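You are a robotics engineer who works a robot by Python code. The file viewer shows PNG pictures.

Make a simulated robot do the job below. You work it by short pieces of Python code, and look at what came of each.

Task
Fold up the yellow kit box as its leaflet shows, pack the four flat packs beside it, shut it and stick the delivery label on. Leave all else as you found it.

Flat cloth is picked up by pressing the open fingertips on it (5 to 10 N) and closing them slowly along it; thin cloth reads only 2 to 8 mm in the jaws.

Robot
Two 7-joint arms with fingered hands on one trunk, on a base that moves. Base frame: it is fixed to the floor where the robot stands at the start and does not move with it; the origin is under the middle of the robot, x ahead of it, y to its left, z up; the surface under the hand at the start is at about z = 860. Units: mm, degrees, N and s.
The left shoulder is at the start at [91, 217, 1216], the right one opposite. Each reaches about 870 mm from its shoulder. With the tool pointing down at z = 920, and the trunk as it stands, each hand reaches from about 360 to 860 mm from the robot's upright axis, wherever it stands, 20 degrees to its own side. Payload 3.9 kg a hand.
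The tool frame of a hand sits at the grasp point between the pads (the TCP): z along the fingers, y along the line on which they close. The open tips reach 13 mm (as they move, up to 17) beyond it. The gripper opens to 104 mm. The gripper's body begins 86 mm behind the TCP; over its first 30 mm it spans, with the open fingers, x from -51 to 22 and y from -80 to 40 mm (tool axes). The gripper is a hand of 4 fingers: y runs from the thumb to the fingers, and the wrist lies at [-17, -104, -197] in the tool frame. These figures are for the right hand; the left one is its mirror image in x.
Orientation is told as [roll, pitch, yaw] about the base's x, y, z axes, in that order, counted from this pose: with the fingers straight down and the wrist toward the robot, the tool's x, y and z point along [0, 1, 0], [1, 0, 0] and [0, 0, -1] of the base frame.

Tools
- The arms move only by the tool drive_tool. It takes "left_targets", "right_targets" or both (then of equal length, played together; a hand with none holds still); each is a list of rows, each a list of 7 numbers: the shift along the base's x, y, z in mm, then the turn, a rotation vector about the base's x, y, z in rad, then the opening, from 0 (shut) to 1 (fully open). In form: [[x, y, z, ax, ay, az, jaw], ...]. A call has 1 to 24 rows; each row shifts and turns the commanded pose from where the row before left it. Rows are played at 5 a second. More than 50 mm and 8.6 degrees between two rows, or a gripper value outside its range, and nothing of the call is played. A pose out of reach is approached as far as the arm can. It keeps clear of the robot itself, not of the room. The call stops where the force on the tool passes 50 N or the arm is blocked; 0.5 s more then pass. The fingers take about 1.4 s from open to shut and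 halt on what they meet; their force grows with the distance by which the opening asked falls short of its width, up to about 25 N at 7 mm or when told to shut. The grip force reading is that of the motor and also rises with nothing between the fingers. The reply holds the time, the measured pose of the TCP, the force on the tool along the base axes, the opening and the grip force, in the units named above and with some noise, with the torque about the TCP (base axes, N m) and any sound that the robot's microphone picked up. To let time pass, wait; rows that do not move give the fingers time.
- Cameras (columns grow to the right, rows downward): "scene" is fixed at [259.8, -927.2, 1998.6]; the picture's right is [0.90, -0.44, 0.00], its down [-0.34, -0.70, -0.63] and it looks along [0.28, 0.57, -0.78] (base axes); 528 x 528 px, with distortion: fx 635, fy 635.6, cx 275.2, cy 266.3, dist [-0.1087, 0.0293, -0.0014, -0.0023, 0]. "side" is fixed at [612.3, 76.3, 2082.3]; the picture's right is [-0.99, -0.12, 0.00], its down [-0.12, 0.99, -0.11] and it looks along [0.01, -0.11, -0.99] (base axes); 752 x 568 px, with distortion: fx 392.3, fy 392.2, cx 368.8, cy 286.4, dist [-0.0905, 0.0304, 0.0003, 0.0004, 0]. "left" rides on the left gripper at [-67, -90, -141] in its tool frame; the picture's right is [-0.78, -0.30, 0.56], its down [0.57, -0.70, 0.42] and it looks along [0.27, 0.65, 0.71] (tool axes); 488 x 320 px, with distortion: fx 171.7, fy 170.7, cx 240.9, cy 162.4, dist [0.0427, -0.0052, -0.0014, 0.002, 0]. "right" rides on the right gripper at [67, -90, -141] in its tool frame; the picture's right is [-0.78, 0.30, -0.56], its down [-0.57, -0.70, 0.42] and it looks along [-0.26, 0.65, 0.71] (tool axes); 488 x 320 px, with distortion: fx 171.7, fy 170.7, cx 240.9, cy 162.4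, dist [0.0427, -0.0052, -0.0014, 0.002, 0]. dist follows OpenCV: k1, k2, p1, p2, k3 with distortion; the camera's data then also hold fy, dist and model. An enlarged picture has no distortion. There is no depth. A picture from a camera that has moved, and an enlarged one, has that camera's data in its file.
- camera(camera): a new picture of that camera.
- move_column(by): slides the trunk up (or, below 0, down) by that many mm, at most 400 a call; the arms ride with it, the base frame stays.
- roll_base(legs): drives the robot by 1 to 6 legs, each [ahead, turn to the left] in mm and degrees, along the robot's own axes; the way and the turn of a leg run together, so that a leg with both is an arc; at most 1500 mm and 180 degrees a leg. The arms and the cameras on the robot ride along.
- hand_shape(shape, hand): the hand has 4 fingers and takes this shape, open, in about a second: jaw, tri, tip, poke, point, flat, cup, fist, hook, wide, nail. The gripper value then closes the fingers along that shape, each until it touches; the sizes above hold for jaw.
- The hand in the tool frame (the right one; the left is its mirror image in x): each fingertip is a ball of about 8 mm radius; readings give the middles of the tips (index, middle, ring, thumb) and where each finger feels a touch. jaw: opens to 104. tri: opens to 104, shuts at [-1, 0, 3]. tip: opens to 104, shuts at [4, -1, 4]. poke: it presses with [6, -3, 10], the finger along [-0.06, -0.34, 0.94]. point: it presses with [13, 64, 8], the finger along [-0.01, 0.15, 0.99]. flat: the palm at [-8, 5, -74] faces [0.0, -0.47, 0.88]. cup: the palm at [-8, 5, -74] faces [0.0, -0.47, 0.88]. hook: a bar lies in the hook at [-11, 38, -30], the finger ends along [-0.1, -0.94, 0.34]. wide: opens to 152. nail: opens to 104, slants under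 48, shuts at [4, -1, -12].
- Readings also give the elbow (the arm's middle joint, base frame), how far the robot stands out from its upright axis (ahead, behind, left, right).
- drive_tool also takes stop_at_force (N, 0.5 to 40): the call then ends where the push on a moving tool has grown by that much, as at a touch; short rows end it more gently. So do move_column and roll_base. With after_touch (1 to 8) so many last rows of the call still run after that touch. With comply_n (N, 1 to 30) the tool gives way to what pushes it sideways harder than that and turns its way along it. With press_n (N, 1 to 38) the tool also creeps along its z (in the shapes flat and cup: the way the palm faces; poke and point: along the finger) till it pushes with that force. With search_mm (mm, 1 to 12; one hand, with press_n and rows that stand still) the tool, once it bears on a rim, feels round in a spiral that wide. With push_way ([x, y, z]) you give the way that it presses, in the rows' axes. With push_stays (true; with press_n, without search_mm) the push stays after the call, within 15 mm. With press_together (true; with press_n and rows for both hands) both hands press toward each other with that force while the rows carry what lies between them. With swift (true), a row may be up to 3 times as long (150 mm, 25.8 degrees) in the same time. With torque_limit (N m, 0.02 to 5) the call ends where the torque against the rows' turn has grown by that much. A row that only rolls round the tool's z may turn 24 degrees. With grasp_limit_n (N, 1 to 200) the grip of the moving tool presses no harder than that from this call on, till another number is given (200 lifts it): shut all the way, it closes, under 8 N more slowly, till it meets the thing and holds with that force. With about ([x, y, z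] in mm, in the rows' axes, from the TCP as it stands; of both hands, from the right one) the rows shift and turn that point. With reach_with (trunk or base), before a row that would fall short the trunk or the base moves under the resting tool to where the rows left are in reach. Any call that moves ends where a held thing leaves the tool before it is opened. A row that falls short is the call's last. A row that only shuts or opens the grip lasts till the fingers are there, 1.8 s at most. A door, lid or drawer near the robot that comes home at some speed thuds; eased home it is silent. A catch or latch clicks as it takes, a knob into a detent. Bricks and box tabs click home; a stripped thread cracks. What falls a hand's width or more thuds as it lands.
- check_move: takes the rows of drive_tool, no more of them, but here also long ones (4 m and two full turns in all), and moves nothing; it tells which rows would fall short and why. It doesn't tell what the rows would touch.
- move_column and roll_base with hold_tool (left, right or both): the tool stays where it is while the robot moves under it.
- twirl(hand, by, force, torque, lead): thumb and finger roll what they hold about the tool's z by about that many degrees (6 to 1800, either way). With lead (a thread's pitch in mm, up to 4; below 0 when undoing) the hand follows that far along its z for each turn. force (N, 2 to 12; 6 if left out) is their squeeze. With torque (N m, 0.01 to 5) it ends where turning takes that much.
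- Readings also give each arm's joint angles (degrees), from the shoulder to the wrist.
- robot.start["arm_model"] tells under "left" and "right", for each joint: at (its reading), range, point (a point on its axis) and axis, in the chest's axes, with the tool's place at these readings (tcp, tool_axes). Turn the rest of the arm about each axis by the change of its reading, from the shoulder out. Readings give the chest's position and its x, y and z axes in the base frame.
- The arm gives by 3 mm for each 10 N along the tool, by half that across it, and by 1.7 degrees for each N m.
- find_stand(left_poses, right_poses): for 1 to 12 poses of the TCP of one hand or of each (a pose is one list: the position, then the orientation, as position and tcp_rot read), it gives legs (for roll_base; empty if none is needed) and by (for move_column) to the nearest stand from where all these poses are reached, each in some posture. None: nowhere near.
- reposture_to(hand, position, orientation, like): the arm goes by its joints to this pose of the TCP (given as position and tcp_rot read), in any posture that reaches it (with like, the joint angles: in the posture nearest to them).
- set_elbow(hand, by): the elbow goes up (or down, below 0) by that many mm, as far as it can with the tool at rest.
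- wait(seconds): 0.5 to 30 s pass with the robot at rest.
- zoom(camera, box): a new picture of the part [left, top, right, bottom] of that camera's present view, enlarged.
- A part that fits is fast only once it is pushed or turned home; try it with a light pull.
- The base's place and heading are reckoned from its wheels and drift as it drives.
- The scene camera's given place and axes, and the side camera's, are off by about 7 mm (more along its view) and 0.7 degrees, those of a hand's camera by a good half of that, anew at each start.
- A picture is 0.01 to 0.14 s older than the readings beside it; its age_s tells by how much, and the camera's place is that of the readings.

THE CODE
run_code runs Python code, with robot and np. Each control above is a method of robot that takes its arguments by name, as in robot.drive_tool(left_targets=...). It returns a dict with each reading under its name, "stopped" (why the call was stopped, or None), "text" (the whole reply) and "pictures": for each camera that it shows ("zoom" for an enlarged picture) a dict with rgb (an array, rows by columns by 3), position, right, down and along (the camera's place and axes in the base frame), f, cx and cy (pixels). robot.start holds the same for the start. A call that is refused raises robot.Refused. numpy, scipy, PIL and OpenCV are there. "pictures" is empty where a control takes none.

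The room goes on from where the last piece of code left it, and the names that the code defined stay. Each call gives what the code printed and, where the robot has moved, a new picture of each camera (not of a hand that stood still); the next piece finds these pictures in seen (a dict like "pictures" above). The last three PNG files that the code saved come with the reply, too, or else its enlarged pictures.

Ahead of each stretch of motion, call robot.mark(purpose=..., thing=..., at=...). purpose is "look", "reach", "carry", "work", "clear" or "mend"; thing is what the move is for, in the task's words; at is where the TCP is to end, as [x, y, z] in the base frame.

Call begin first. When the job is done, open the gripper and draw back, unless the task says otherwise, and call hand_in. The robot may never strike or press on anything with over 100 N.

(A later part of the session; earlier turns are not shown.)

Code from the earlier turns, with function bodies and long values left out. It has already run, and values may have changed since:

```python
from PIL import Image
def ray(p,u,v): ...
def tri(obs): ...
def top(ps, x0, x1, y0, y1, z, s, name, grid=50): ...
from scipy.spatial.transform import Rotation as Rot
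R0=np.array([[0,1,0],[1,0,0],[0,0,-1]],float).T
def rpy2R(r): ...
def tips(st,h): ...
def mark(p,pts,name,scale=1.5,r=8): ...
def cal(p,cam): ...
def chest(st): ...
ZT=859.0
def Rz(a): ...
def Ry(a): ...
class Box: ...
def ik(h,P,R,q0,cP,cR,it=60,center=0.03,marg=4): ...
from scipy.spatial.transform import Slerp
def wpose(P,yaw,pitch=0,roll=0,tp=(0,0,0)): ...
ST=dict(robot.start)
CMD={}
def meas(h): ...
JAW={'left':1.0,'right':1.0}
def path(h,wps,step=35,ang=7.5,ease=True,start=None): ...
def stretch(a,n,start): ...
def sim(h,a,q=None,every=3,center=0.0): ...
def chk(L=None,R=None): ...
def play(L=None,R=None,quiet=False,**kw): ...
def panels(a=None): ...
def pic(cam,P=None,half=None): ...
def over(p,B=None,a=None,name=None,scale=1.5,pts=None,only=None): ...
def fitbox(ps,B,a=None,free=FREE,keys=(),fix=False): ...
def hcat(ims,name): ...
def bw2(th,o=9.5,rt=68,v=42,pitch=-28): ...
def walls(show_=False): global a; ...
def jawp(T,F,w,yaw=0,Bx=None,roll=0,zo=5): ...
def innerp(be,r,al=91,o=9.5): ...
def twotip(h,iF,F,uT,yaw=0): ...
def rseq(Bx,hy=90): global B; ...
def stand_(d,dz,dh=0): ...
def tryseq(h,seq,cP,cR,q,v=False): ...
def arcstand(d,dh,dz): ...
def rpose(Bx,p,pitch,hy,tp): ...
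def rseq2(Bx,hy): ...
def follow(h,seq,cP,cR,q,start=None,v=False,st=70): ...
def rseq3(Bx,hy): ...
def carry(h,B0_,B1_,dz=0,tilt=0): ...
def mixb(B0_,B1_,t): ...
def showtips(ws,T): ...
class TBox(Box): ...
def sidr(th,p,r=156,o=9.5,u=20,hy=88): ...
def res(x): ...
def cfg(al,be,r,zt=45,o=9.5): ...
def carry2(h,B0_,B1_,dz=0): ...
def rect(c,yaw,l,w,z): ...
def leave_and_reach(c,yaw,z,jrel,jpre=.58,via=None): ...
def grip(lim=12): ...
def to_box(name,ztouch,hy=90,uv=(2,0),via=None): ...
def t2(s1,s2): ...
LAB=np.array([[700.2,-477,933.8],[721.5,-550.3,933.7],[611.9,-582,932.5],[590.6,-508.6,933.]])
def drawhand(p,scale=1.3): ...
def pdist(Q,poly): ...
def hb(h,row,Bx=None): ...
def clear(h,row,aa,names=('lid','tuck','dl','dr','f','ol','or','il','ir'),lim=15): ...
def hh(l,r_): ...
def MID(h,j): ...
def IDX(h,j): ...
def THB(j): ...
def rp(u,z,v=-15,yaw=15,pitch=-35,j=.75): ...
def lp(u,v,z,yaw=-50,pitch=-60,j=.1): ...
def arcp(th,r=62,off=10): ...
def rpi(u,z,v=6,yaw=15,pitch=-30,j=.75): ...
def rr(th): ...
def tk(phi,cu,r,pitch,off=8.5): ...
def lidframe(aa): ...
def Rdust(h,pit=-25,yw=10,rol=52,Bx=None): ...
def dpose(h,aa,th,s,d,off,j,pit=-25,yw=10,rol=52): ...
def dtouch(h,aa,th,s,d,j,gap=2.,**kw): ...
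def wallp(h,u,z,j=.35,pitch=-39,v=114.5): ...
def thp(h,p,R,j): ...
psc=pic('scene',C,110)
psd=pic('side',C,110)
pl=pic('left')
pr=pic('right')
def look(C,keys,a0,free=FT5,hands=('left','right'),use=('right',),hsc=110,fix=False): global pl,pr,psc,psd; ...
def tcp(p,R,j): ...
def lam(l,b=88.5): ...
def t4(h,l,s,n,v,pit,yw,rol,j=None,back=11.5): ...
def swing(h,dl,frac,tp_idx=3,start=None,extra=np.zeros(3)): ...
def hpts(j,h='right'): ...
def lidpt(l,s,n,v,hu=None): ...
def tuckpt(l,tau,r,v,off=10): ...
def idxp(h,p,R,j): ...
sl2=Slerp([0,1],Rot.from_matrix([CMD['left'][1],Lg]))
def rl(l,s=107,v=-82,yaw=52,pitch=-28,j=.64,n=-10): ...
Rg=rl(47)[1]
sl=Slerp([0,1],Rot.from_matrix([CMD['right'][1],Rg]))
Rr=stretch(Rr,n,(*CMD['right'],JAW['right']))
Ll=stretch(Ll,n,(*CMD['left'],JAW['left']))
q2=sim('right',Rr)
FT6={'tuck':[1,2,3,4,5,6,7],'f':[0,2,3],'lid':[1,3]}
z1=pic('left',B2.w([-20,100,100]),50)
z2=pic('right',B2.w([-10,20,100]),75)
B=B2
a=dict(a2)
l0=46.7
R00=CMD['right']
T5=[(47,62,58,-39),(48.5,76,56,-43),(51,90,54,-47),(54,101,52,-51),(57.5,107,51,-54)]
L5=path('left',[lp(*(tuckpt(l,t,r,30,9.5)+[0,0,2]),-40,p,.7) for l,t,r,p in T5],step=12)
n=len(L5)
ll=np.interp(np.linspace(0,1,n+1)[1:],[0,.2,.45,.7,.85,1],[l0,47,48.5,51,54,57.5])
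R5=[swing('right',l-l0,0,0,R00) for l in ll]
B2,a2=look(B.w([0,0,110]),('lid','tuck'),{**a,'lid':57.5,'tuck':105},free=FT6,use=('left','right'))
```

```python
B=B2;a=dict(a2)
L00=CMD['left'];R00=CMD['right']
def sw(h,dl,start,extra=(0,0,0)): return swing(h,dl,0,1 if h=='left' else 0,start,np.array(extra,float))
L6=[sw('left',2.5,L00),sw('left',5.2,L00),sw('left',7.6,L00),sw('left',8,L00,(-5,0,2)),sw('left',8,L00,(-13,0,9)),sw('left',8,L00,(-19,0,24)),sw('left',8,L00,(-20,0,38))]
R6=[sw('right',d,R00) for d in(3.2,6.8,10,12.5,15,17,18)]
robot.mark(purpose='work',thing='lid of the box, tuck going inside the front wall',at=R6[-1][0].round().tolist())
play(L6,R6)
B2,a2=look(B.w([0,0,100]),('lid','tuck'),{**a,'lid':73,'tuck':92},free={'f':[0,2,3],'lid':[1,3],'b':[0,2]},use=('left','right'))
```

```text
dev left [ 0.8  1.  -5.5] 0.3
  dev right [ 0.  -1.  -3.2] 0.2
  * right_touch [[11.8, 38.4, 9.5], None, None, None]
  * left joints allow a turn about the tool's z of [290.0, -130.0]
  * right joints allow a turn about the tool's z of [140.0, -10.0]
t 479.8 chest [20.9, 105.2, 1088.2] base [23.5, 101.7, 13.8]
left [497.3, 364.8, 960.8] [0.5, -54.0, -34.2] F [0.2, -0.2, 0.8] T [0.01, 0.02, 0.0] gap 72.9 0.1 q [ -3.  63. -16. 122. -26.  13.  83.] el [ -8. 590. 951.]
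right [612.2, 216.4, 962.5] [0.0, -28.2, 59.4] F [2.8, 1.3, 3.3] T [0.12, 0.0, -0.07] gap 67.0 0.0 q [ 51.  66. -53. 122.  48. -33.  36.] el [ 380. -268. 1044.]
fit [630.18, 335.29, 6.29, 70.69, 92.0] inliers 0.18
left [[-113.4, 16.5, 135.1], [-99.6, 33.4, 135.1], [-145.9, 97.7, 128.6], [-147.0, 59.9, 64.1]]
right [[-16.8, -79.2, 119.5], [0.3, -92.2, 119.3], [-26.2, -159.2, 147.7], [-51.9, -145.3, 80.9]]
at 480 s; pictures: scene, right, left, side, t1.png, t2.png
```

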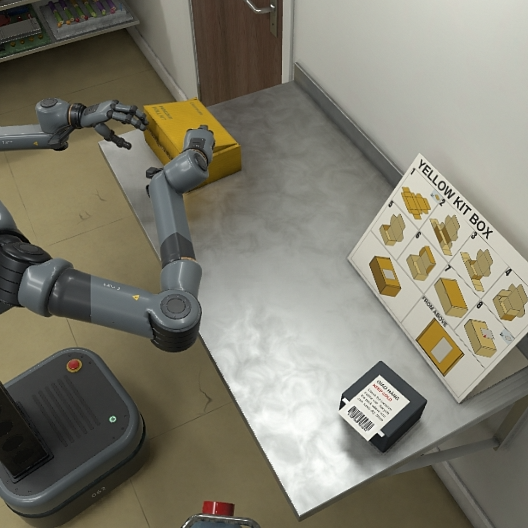

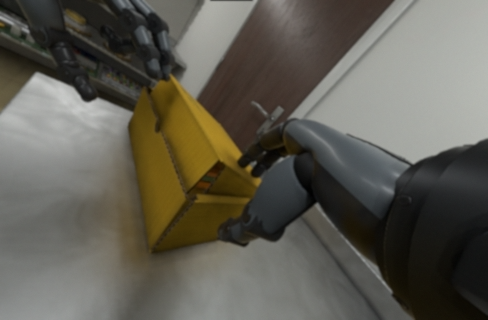

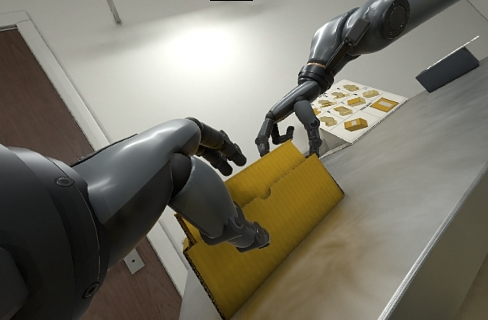

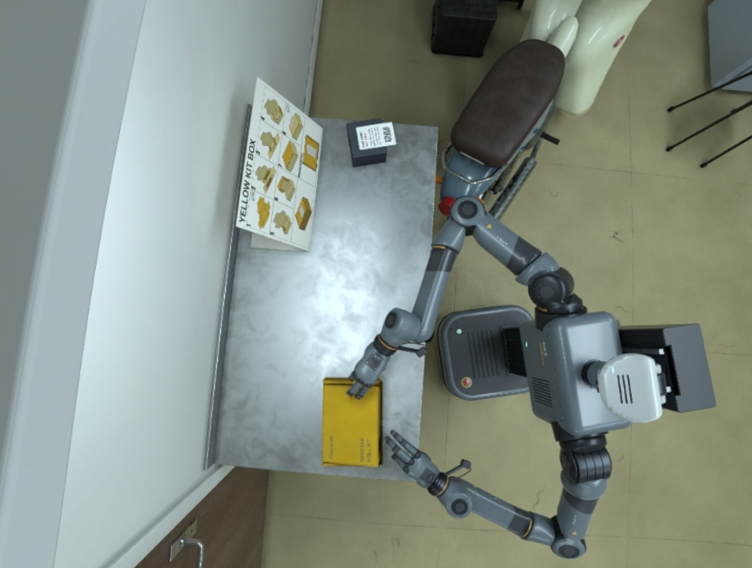

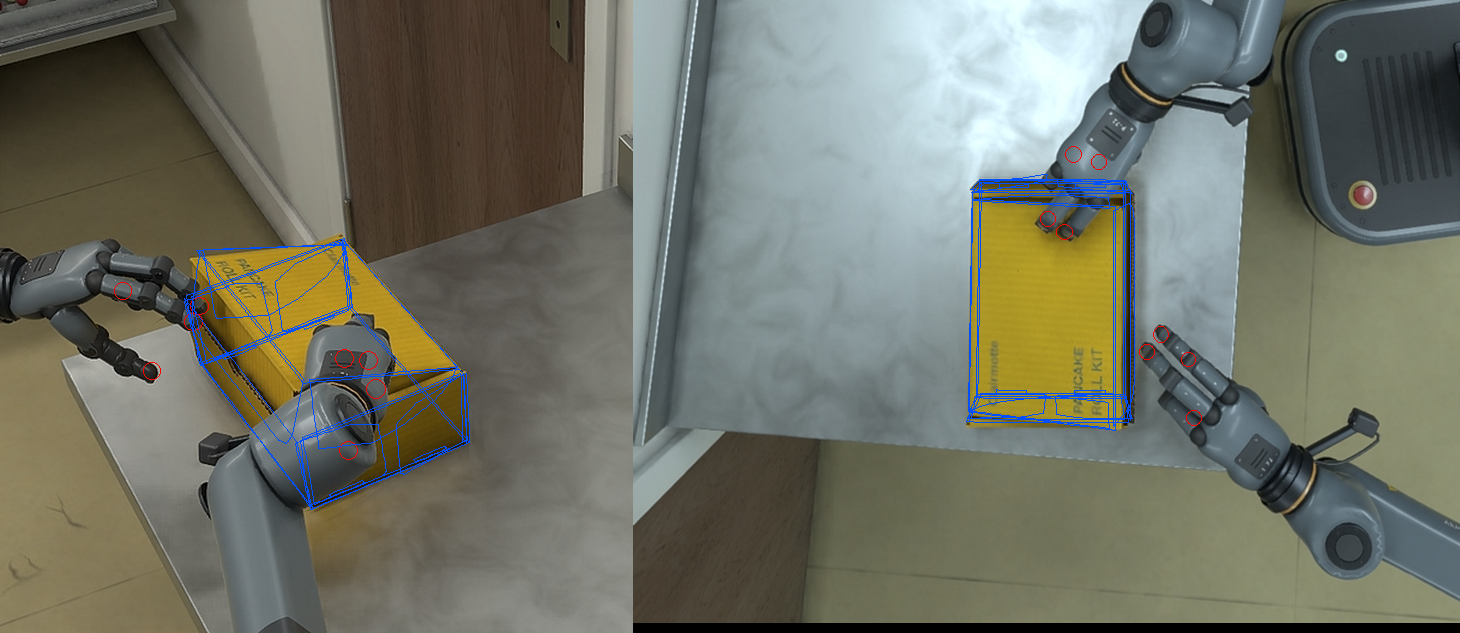

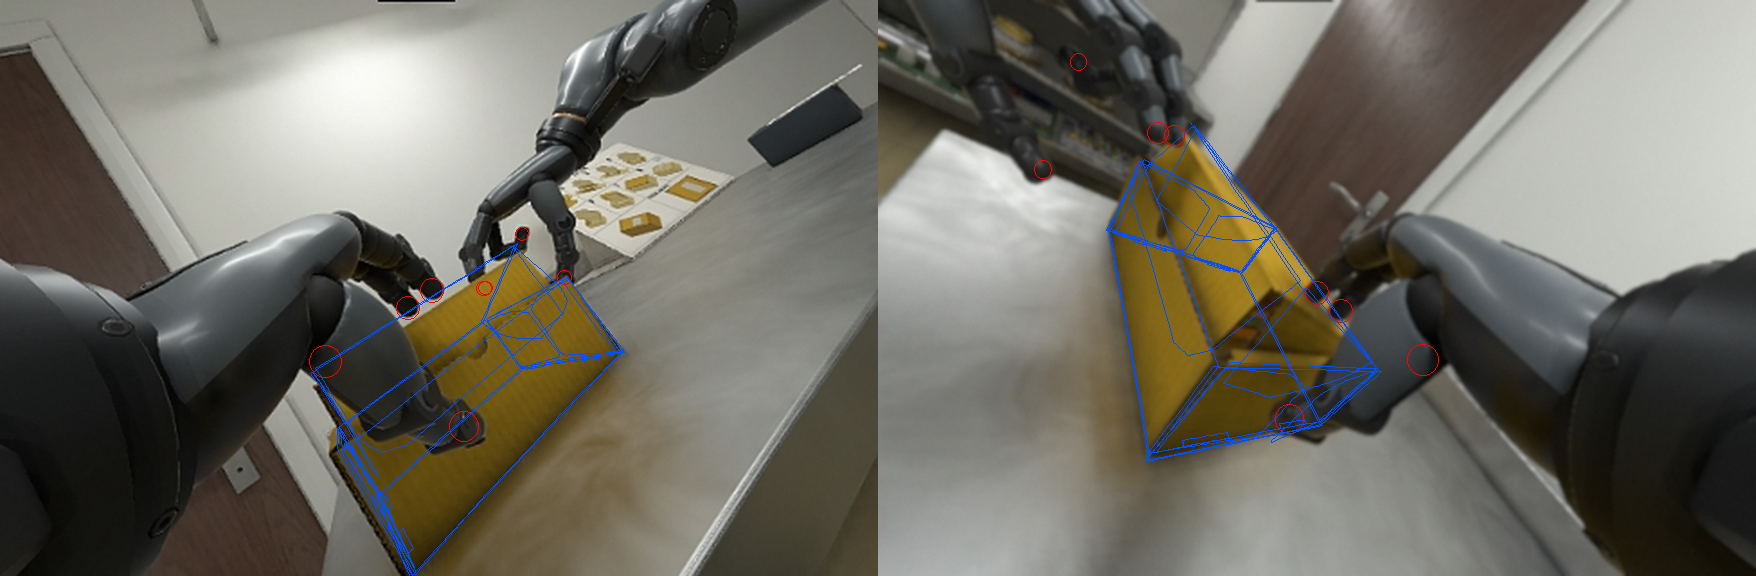

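```python
B=Box(629.5,337.2,6.3);a={**a2,'lid':74}
R00=CMD['right']
R7=[sw('right',d,R00) for d in(2.5,6,9.5,12.5,14.5,16,16.5)]
def lt(u,v,z,yaw=-60,pitch=-20,j=.04): return (*B.pose((u,v,z),yaw,pitch,0,THB(j)),j)
L7=path('left',[lt(-112,62,118,-48,-40,.35),lt(-72,62,124,-56,-26,.1),lt(-56,62,108),lt(-56,62,98)],step=[30,26,16,7])
R7=R7+[R7[-1]]*(len(L7)-len(R7));print(len(L7))
for i,(l_,r_) in enumerate(zip(L7,R7)):
    l=74+[2.5,6,9.5,12.5,14.5,16,16.5][min(i,6)];print(i,clear('left',l_,{**lam(l,90),'tuck':90,'dl':90,'dr':90},lim=12),hh(l_,r_))
q=sim('left',L7,every=20)
robot.mark(purpose='work',thing='lid of the box',at=L7[-1][0].round().tolist())
play(L7,R7)
for h in('left','right'):print(h,B.b(tips(ST,h)).round(1).tolist())
```

```text
9
0 [] F-F 114
1 [] F-F 111
2 [] F-F 110
3 [] F-F 108
4 [] F-F 106
5 [] F-F 103
6 [] F-F 97
7 ['lid:T18 10'] F-F 96
8 ['lid:T18 8'] F-F 95
  l 0 [503. 366. 976.] [  2.  71. -18. 121. -23.  14.  88.] e 0 el [  6. 609. 985.] wr [ 335.  507. 1019.]
  l 8 [573. 385. 964.] [ 63.  75. -65.  88. -39.  47. 116.] e 0 el [ 155.  612. 1103.] wr [ 488.  528. 1112.]
  dev left [ 0.1  1.  -5.3] 0.1
  dev right [-0.8 -2.8 -2.7] 0.4
  * left_touch [None, None, None, [-4.0, -12.7, 12.9]]
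  * right_touch [None, [-14.6, 42.7, 13.7], None, None]
  * left joints allow a turn about the tool's z of [310.0, -30.0]
  * right joints allow a turn about the tool's z of [100.0, -10.0]
t 482.1 chest [21.2, 104.9, 1088.4] base [23.6, 101.7, 13.8]
left [572.7, 386.1, 958.2] [0.0, -20.1, -53.8] F [0.7, -0.2, 1.6] T [0.02, 0.0, 0.02] gap 3.8 0.0 q [ 62.  75. -63.  88. -40.  47. 115.] el [ 152.  614. 1096.]
right [604.6, 213.8, 933.8] [-0.2, -28.4, 59.6] F [1.5, -0.8, 4.8] T [0.14, -0.2, -0.06] gap 67.7 0.1 q [ 46.  64. -53. 122.  41. -31.  37.] el [ 373. -267. 1023.]
left [[-52.4, 41.7, 98.9], [-36.3, 50.8, 99.1], [-37.2, 91.4, 147.9], [-55.8, 62.2, 93.3]]
right [[-24.8, -83.3, 89.9], [-5.9, -94.8, 91.8], [-33.7, -163.0, 119.0], [-59.1, -149.0, 52.0]]
at 482 s; pictures: scene, right, left, side
```

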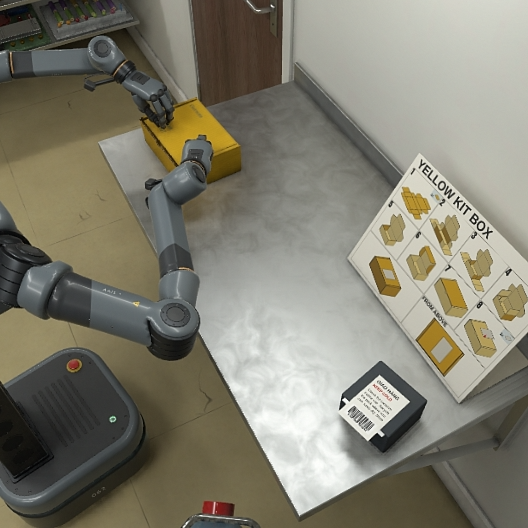

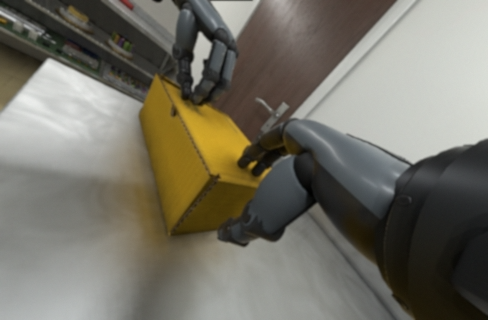

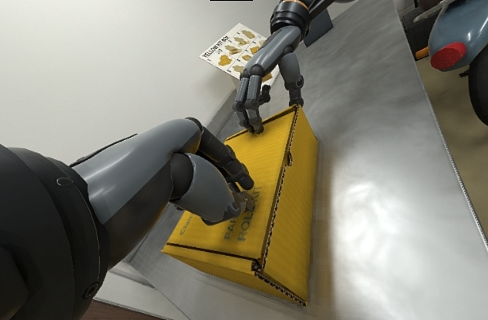

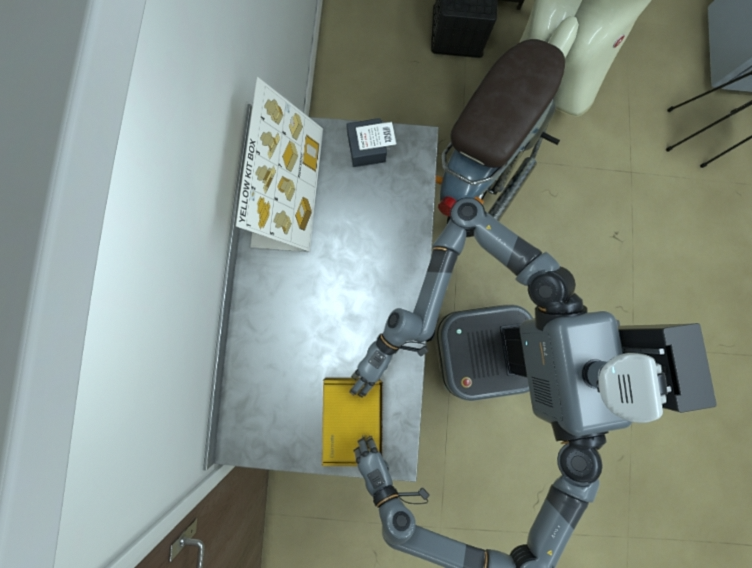

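```python
print(LAB)
Lc=np.array(LAB).mean(0)
if len(Lc)==2: Lc=np.r_[Lc,933.3]
z1=pic('scene',Lc-[0,0,25],52);z2=pic('side',Lc-[0,0,20],42)
L3=np.array([np.r_[p[:2],933.3] for p in LAB])
hcat([mark(z1,L3,None,1.6,r=1.5),mark(z2,L3,None,1.3,r=1.5)],'t1.png')
z3=pic('left',B.w([-70,20,85]),90);z4=pic('right',B.w([-70,-40,85]),80)
hcat([Image.fromarray(z3['rgb']).resize((900,590),Image.LANCZOS),Image.fromarray(z4['rgb']).resize((900,590),Image.LANCZOS)],'t2.png')
top([pic('side')],250,800,-750,-150,800,1.5,'t3.png')
```

```text
[[ 700.2 -477.   933.8]
 [ 721.5 -550.3  933.7]
 [ 611.9 -582.   932.5]
 [ 590.6 -508.6  933. ]]
at 482 s; pictures: t1.png, t2.png, t3.png
```

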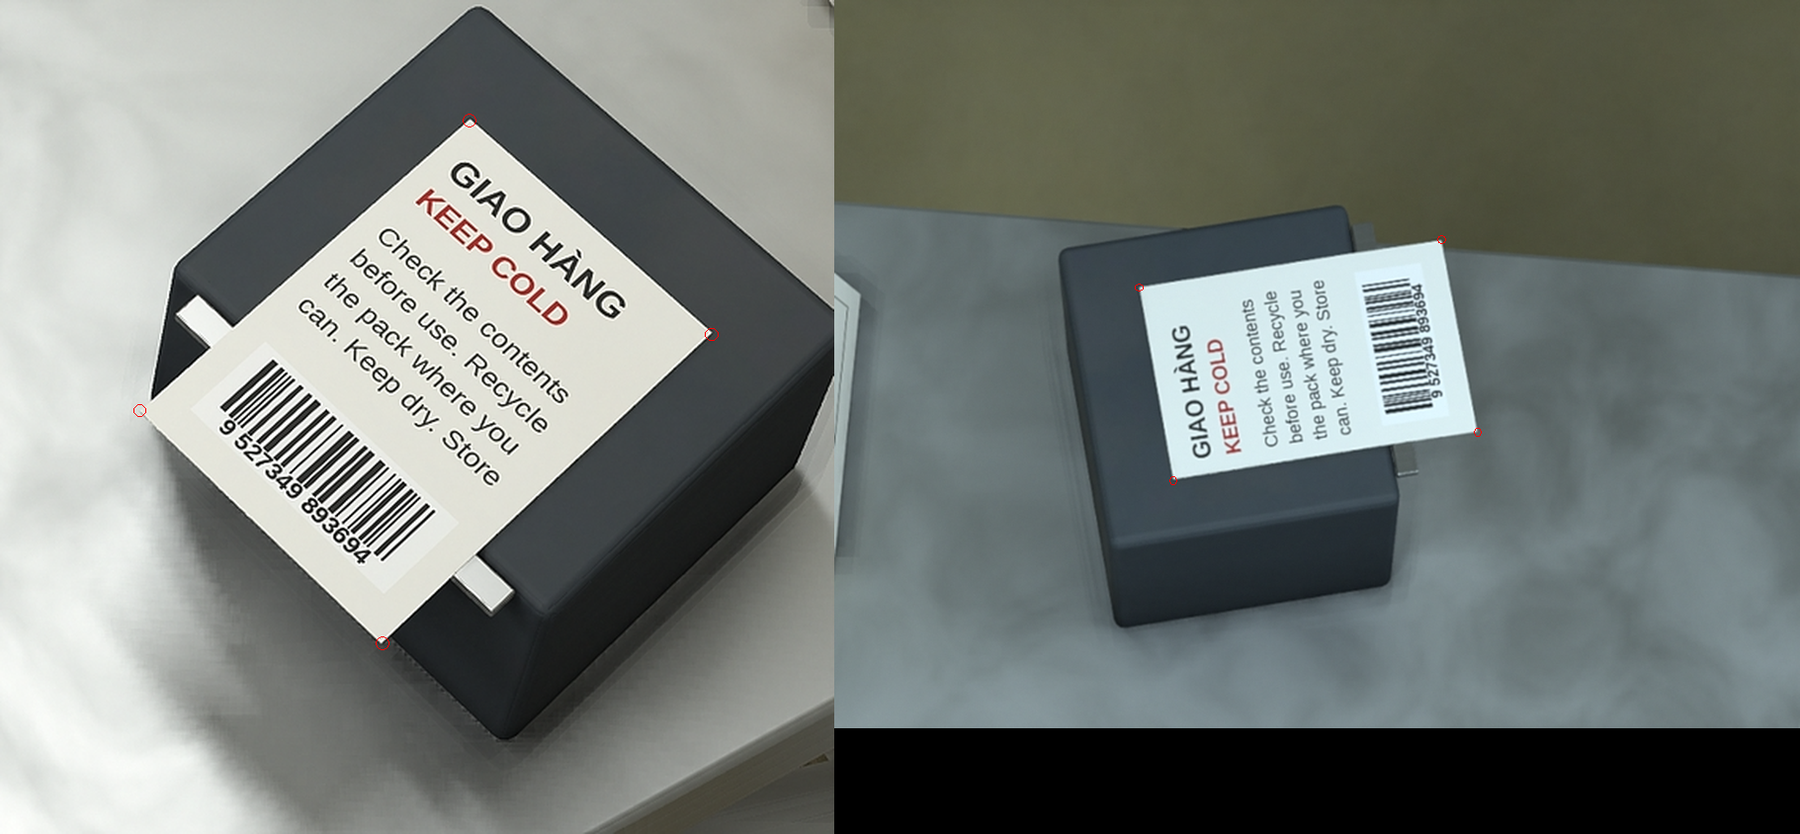

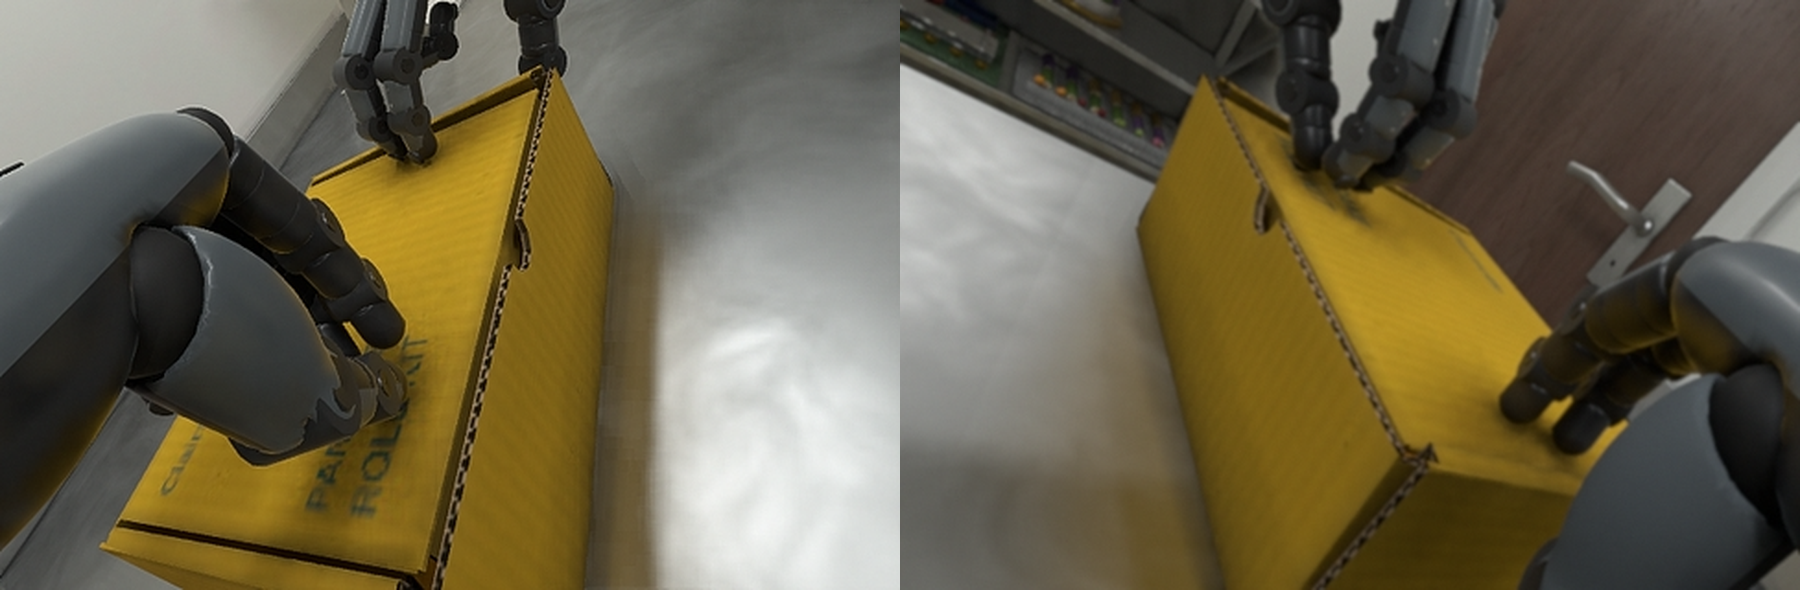

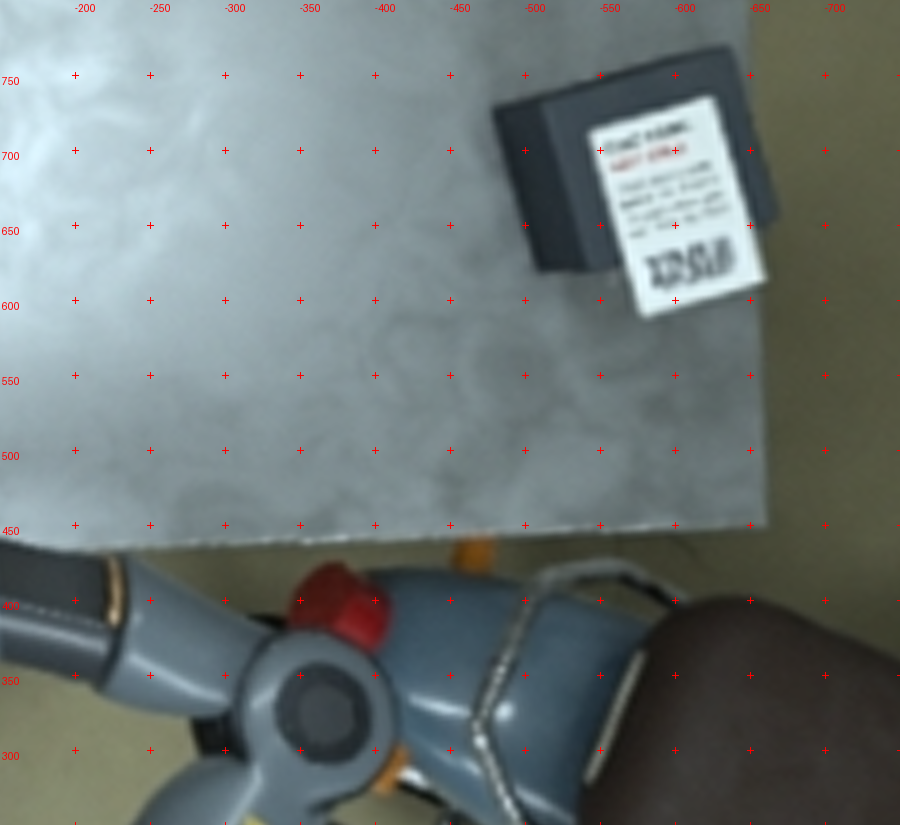

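```python
s1=cal(robot.zoom(camera='scene',box=[150,428,250+50,528])['pictures']['zoom'],'scene')
s2=cal(robot.zoom(camera='side',box=[420,90,580,230])['pictures']['zoom'],'side')
print(s1['rgb'].shape,s2['rgb'].shape)
hcat([Image.fromarray(s1['rgb']),Image.fromarray(s2['rgb'])],'t1.png')
import glob,os
fs=sorted(glob.glob('*left*'),key=os.path.getmtime);print(fs[-14:]);print(os.getcwd())
```

```text
(528, 528, 3) (567, 752, 3)
[]
/workdir/runs/start0
at 482 s; pictures: t1.png
```

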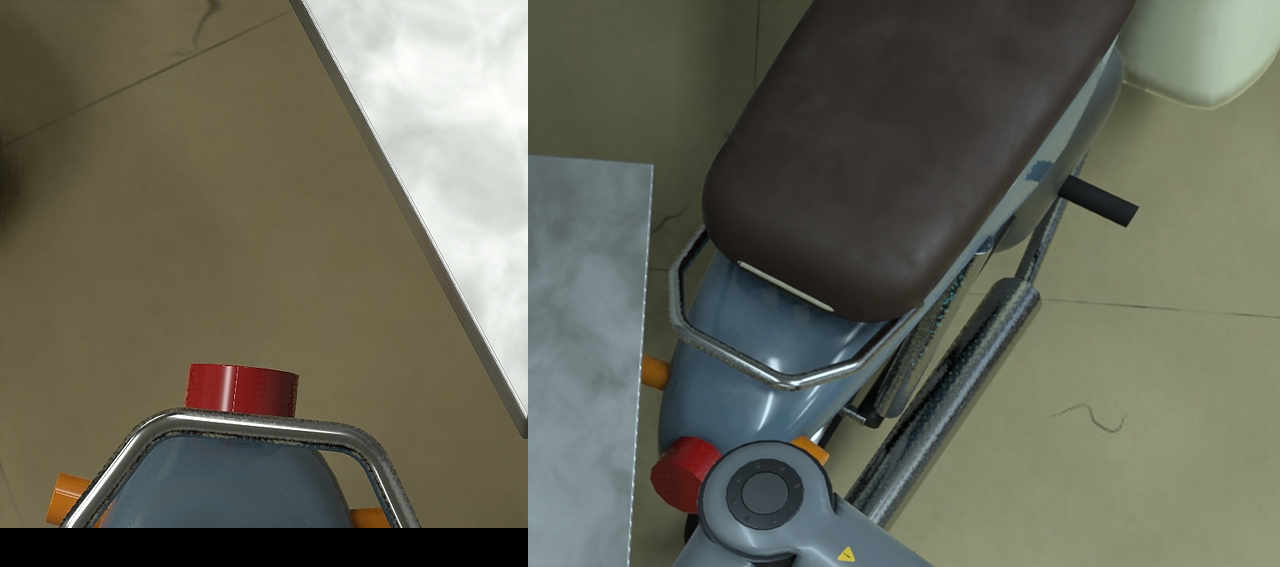

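```python
print(tri([(s1,355,434),(s2,680-528,322)]),tri([(s1,172,421),(s2,788-528,382)]))
print(tri([(s1,243,366),(s2,682-528,478)]))
# seat: earlier left-camera pose
P_=np.array([572.7,468,943.8]);R_=rpy2R([1.0,-31.3,-80.6]);pL=robot.camera(camera='left')['pictures']['left'];Pm,Rm=meas('left');T_=R_@Rm.T
po=dict(pL);po['position']=P_+T_@(np.array(pL['position'])-Pm)
for k in('right','down','along'):po[k]=T_@np.array(pL[k])
po=cal(po,'left')
print('tail',tri([(po,309,140),(s2,682-528,478)]))
for px in[(316,100),(322,90),(335,72)]:
    d=ray(po,*px);o=np.array(po['position']);print(px,[(o+d*(y-o[1])/d[1]).round().tolist() for y in(-560,-640,-750)])
LY=16.2;LU=np.array([np.cos(np.radians(LY)),np.sin(np.radians(LY)),0]);LV=np.array([-LU[1],LU[0],0]);LN=np.r_[(LAB[2][:2]+LAB[3][:2])/2,932.8]
def labp(d,w,z,yaw,pitch,j,roll=0): return (*wpose(LN+LU*d+LV*w+[0,0,z],LY+yaw,pitch,roll,(0,0,3.5)),j)
q0=np.array(ST['right_joint angles'])
for yaw in(0,-15,-30):
  for pitch in(-55,-62,-70):
    r_=labp(11,0,0,yaw,pitch,0);Q=r_[0]+hpts(0)[:,:3]@r_[1].T;rr_=hpts(0)[:,3]
    on=Q[:,0]+rr_*.7>452
    Rr=path('right',[(np.array([560,0,1030.]),Slerp([0,1],Rot.from_matrix([CMD['right'][1],r_[1]]))(.3).as_matrix()),(r_[0]-LU*60+[0,0,40],r_[1]),r_],step=45)
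    q=q0.copy();cP,cR=chest(ST);mz=1e9
    for P,R,j in Rr:q,e,pts=ik('right',P,R,q,cP,cR,center=0.,marg=2);mz=min(mz,pts[3][2])
    print(yaw,pitch,'min over table',round((Q[:,2]-rr_)[on].min()-ZT),'q',q.round(),'e',round(e),'el',pts[3].round(),'wr',pts[5].round(),round(mz))
```

```text
(array([ 393. , -555.6,  706.4]), [3.6581788373357, 3.65817883733563]) (array([ 294.8, -505. ,  718.7]), [3.4498725391850003, 3.4498725391850167])
(array([ 357.1, -448.5,  575.9]), [1.4159037798321819, 1.4159037798321294])
tail (array([ 458. , -418.3,  598.7]), [95.72114956519889, 95.72114956519887])
(316, 100) [[401.0, -560.0, 712.0], [396.0, -640.0, 692.0], [388.0, -750.0, 663.0]]
(322, 90) [[349.0, -560.0, 741.0], [340.0, -640.0, 722.0], [328.0, -750.0, 696.0]]
(335, 72) [[255.0, -560.0, 781.0], [240.0, -640.0, 765.0], [218.0, -750.0, 743.0]]
0 -55 min over table 56 q [-14.  59.  54.  60. 129. -61. -76.] e 0 el [ 170. -356.  964.] wr [ 402. -621.  962.] 964
0 -62 min over table 44 q [ -9.  56.  58.  57. 129. -65. -81.] e 0 el [ 182. -346.  947.] wr [ 400. -621.  935.] 947
0 -70 min over table 19 q [-16.  68.   7.  45.  22.  66.  57.] e 0 el [ 179. -362.  981.] wr [ 402. -621.  903.] 981
-15 -55 min over table 56 q [-24.  50.  54.  83. 119. -36. -63.] e 0 el [ 116. -342.  936.] wr [ 389. -564.  962.] 936
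-15 -62 min over table 38 q [-18.  45.  58.  81. 122. -40. -72.] e 0 el [ 131. -323.  908.] wr [ 387. -564.  935.] 908
-15 -70 min over table 15 q [-26.  54.  27.  70.  17.  40.  46.] e 0 el [ 118. -347.  944.] wr [ 389. -564.  903.] 944
-30 -55 min over table 56 q [-51.  67.  40.  97. 111.  11. -31.] e 0 el [  72. -378. 1045.] wr [ 391. -505.  962.] 983
-30 -62 min over table 38 q [-28.  44.  48.  97. 106.  -9. -52.] e 0 el [  86. -324.  916.] wr [ 389. -505.  935.] 916
-30 -70 min over table 15 q [-19.  36.  39.  83.  -0.  20.  43.] e 0 el [ 118. -291.  875.] wr [ 391. -505.  903.] 875
at 482 s; pictures: none, as the robot has not moved
```

```python
PIT=-67
WR=np.array([-17,-104,-197.])
def byw(w,yaw,pitch,j):
    R=Rz(yaw)@Ry(pitch)@R0;return np.array(w,float)-R@WR,R,j
P,R=meas('right');print('wrist',(P+R@WR).round())
pre=labp(-42,0,8,0,PIT,.38)
Rr=path('right',[(P+[0,-8,38],R,.6),byw((535,-80,1125),47,-32,.5),byw((510,-260,1105),30,-42,.42),byw((420,-470,1020),19,-57,.38),labp(-62,12,30,0,PIT+2,.38),pre],step=[25,47,47,47,40,20])
print(len(Rr));q=sim('right',Rr,every=2)
for r_ in Rr[-9:]:
    Q=r_[0]+hpts(r_[2])[:,:3]@r_[1].T;rr_=hpts(r_[2])[:,3];d_=(Q-LN)@LU;w_=(Q-LN)@LV
    dd=np.linalg.norm(np.c_[np.maximum(0,-d_),np.maximum(0,abs(w_)-70),np.maximum(0,Q[:,2]-934)],axis=1)-rr_;print(r_[0].round(),round(dd.min()),end='; ')
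print()
chk(R=Rr)
g=labp(13,0,5,0,PIT,0)
put=(*B.pose((-44,-18,125),0,PIT,0,(0,0,3.5)),0)
Rb=path('right',[g,labp(0,0,50,0,PIT+4,0),byw((440,-440,1030),16,-52,0),byw((505,-230,1080),18,-45,0),byw((490,20,1080),16,-48,0),byw((400,220,1040),9,-60,0),put],start=pre,step=45)
q=sim('right',Rb,q,every=3)
```

```text
wrist [ 525.   46. 1058.]
26
  r 0 [605. 215. 949.] [ 49.  65. -53. 123.  44. -33.  37.] e 0 el [ 377. -268. 1034.] wr [ 525.   48. 1073.]
  r 2 [609. 191. 983.] [ 49.  71. -49. 126.  47. -33.  39.] e 0 el [ 366. -287. 1055.] wr [ 521.   25. 1104.]
  r 4 [ 642.  113. 1006.] [ 43.  84. -43. 127.  52. -26.  40.] e 0 el [ 324. -327. 1092.] wr [ 532.  -45. 1121.]
  r 6 [ 662.   34. 1018.] [ 31.  97. -35. 126.  48. -15.  48.] e 0 el [ 274. -353. 1130.] wr [ 532. -114. 1123.]
  r 8 [ 675.  -44. 1025.] [-11. 102.   1. 120.  26.  -3.  70.] e 0 el [ 229. -367. 1143.] wr [ 525. -181. 1117.]
  r 10 [ 682. -123. 1028.] [-36.  94.  24. 116.  22.   0.  69.] e 0 el [ 191. -380. 1121.] wr [ 514. -246. 1107.]
  r 12 [ 677. -201. 1025.] [-43.  86.  30. 111.  20.   7.  66.] e 0 el [ 153. -386. 1094.] wr [ 495. -314. 1088.]
  r 14 [ 658. -280. 1016.] [-47.  77.  33. 107.  18.  16.  63.] e 0 el [ 116. -386. 1067.] wr [ 466. -383. 1061.]
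  r 16 [ 634. -354. 1004.] [-48.  70.  34. 100.  18.  25.  59.] e 0 el [  90. -381. 1045.] wr [ 433. -447. 1031.]
  r 18 [ 606. -424.  994.] [-49.  67.  33.  91.  19.  36.  58.] e 0 el [  79. -378. 1038.] wr [ 400. -511. 1007.]
  r 20 [ 566. -497.  983.] [-49.  68.  31.  77.  21.  50.  59.] e 0 el [  78. -377. 1038.] wr [ 359. -580.  985.]
  r 22 [ 538. -546.  969.] [-45.  68.  26.  64.  23.  61.  59.] e 0 el [  91. -378. 1029.] wr [ 329. -625.  961.]
  r 24 [ 548. -557.  949.] [-36.  69.  18.  56.  24.  65.  58.] e 0 el [ 119. -375. 1010.] wr [ 340. -635.  932.]
  r 25 [ 558. -558.  942.] [-31.  69.  15.  52.  24.  66.  57.] e 0 el [ 132. -374. 1004.] wr [ 350. -636.  923.]
[ 622. -388.  999.] 75; [ 606. -424.  994.] 47; [ 586. -462.  988.] 24; [ 566. -497.  983.] 31; [ 549. -526.  977.] 50; [ 538. -546.  969.] 64; [ 536. -554.  961.] 62; [ 548. -557.  949.] 47; [ 558. -558.  942.] 36; 
every row is in reach
right fingertips at the last pose, as now bent (base frame): [[573.0, -543.0, 973.0], [580.0, -564.0, 976.0], [515.0, -603.0, 952.0], [544.0, -563.0, 898.0]]
  r 0 [ 576. -553.  941.] [-27.  69.  12.  51.  24.  65.  57.] e 0 el [ 145. -373. 1001.] wr [ 368. -630.  921.]
  r 3 [ 604. -544.  962.] [-27.  73.  12.  53.  24.  60.  59.] e 0 el [ 155. -376. 1014.] wr [ 396. -623.  951.]
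  r 6 [ 614. -486.  988.] [-44.  73.  28.  76.  21.  43.  61.] e 0 el [ 109. -383. 1046.] wr [ 406. -563. 1004.]
  r 9 [ 648. -354.  991.] [-46.  70.  32. 101.  17.  17.  60.] e 0 el [  97. -381. 1041.] wr [ 443. -431. 1031.]
  r 12 [ 684. -248. 1003.] [-34.  74.  24. 112.  16.  -2.  60.] e 0 el [ 138. -381. 1032.] wr [ 482. -328. 1056.]
  r 15 [ 702. -141. 1015.] [-16.  77.   9. 119.  14. -20.  64.] e 0 el [ 195. -374. 1026.] wr [ 505. -223. 1080.]
  r 18 [ 700.  -30. 1020.] [  7.  69. -12. 125.   2. -38.  68.] e 0 el [ 259. -341.  986.] wr [ 500. -109. 1080.]
  r 21 [ 694.   80. 1025.] [ 27.  56. -31. 123.  -8. -55.  69.] e 0 el [ 330. -275.  952.] wr [ 492.    4. 1080.]
  r 24 [ 664.  188. 1029.] [ 38.  38. -46. 116. -28. -69.  73.] e 0 el [ 371. -181.  921.] wr [ 453.  124. 1061.]
  r 27 [ 611.  281. 1029.] [ 46.  22. -58. 105. -45. -81.  78.] e 0 el [381. -90. 911.] wr [ 394.  231. 1032.]
  r 29 [585. 314. 985.] [ 45.  16. -66.  95. -56. -85.  87.] e 0 el [369. -63. 899.] wr [366. 273. 966.]
at 482 s; pictures: scene, side
```

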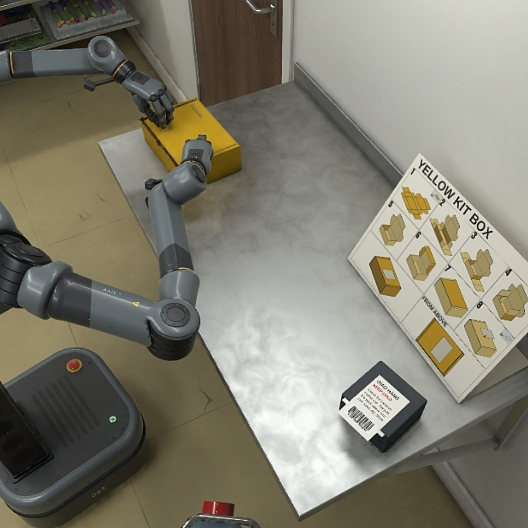

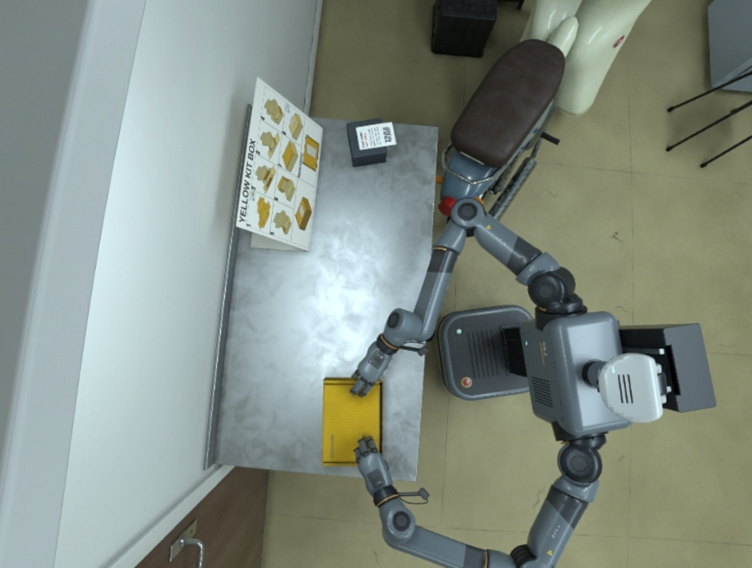

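```python
pre=labp(-34,0,8,0,PIT,.38)
Rr=path('right',[(P+[0,-8,38],R,.6),byw((535,-80,1125),47,-32,.5),byw((510,-260,1105),30,-42,.42),byw((425,-470,1030),19,-57,.38),labp(-42,14,36,0,PIT+3,.38),pre],step=[28,49,49,49,42,18])
print(len(Rr))
Pl,Rl_=CMD['left'];Ll=[(Pl-[0,0,d],Rl_,JAW['left']) for d in(2,4)];Ll=Ll+[Ll[-1]]*(len(Rr)-2)
robot.mark(purpose='reach',thing='delivery label',at=Rr[-1][0].round().tolist())
play(Ll,Rr)
print(B.b(tips(ST,'left')).round(1).tolist())
T_=tips(ST,'right');print('tips d,w,z',np.c_[(T_-LN)@LU,(T_-LN)@LV,T_[:,2]-LN[2]].round(1).tolist())
pr=pic('right');z1=pic('scene',LN,52);z2=pic('side',LN,42)
hcat([mark(z1,list(L3)+list(T_),None,1.3,r=4),mark(z2,list(L3)+list(T_),None,1.2,r=4)],'t1.png')
mark(pr,list(L3)+list(T_),'t2.png',3,r=2)
```

```text
26
  dev right [-0.4 -2.9 -5. ] 0.3
  dev right [-0.6 -0.2 -3.8] 0.4
  * left_touch [None, None, None, [-4.0, -13.9, 13.4]]
  * left joints allow a turn about the tool's z of [310.0, -30.0]
  * right joints allow a turn about the tool's z of [230.0, -20.0]
t 489.2 chest [20.8, 104.6, 1092.3] base [23.6, 101.7, 13.8]
left [572.8, 385.7, 958.5] [0.1, -20.2, -53.8] F [1.3, -1.0, 6.9] T [0.03, 0.05, 0.04] gap 5.5 0.0 q [ 61.  74. -63.  88. -40.  46. 115.] el [ 155.  616. 1098.]
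right [564.9, -555.9, 938.4] [0.2, -66.6, 15.9] F [-0.5, -0.3, -0.5] T [-0.03, 0.01, 0.03] gap 40.0 0.1 q [-28.  68.  14.  50.  22.  66.  58.] el [ 142. -369. 1001.]
[[-52.3, 41.3, 99.2], [-36.2, 50.4, 99.5], [-37.2, 91.0, 148.2], [-55.8, 62.0, 94.5]]
tips d,w,z [[-23.9, 8.9, 29.6], [-24.4, -11.0, 29.8], [-90.1, -29.6, 20.6], [-46.3, -0.4, -23.0]]
at 489 s; pictures: scene, right, side, t1.png, t2.png
```

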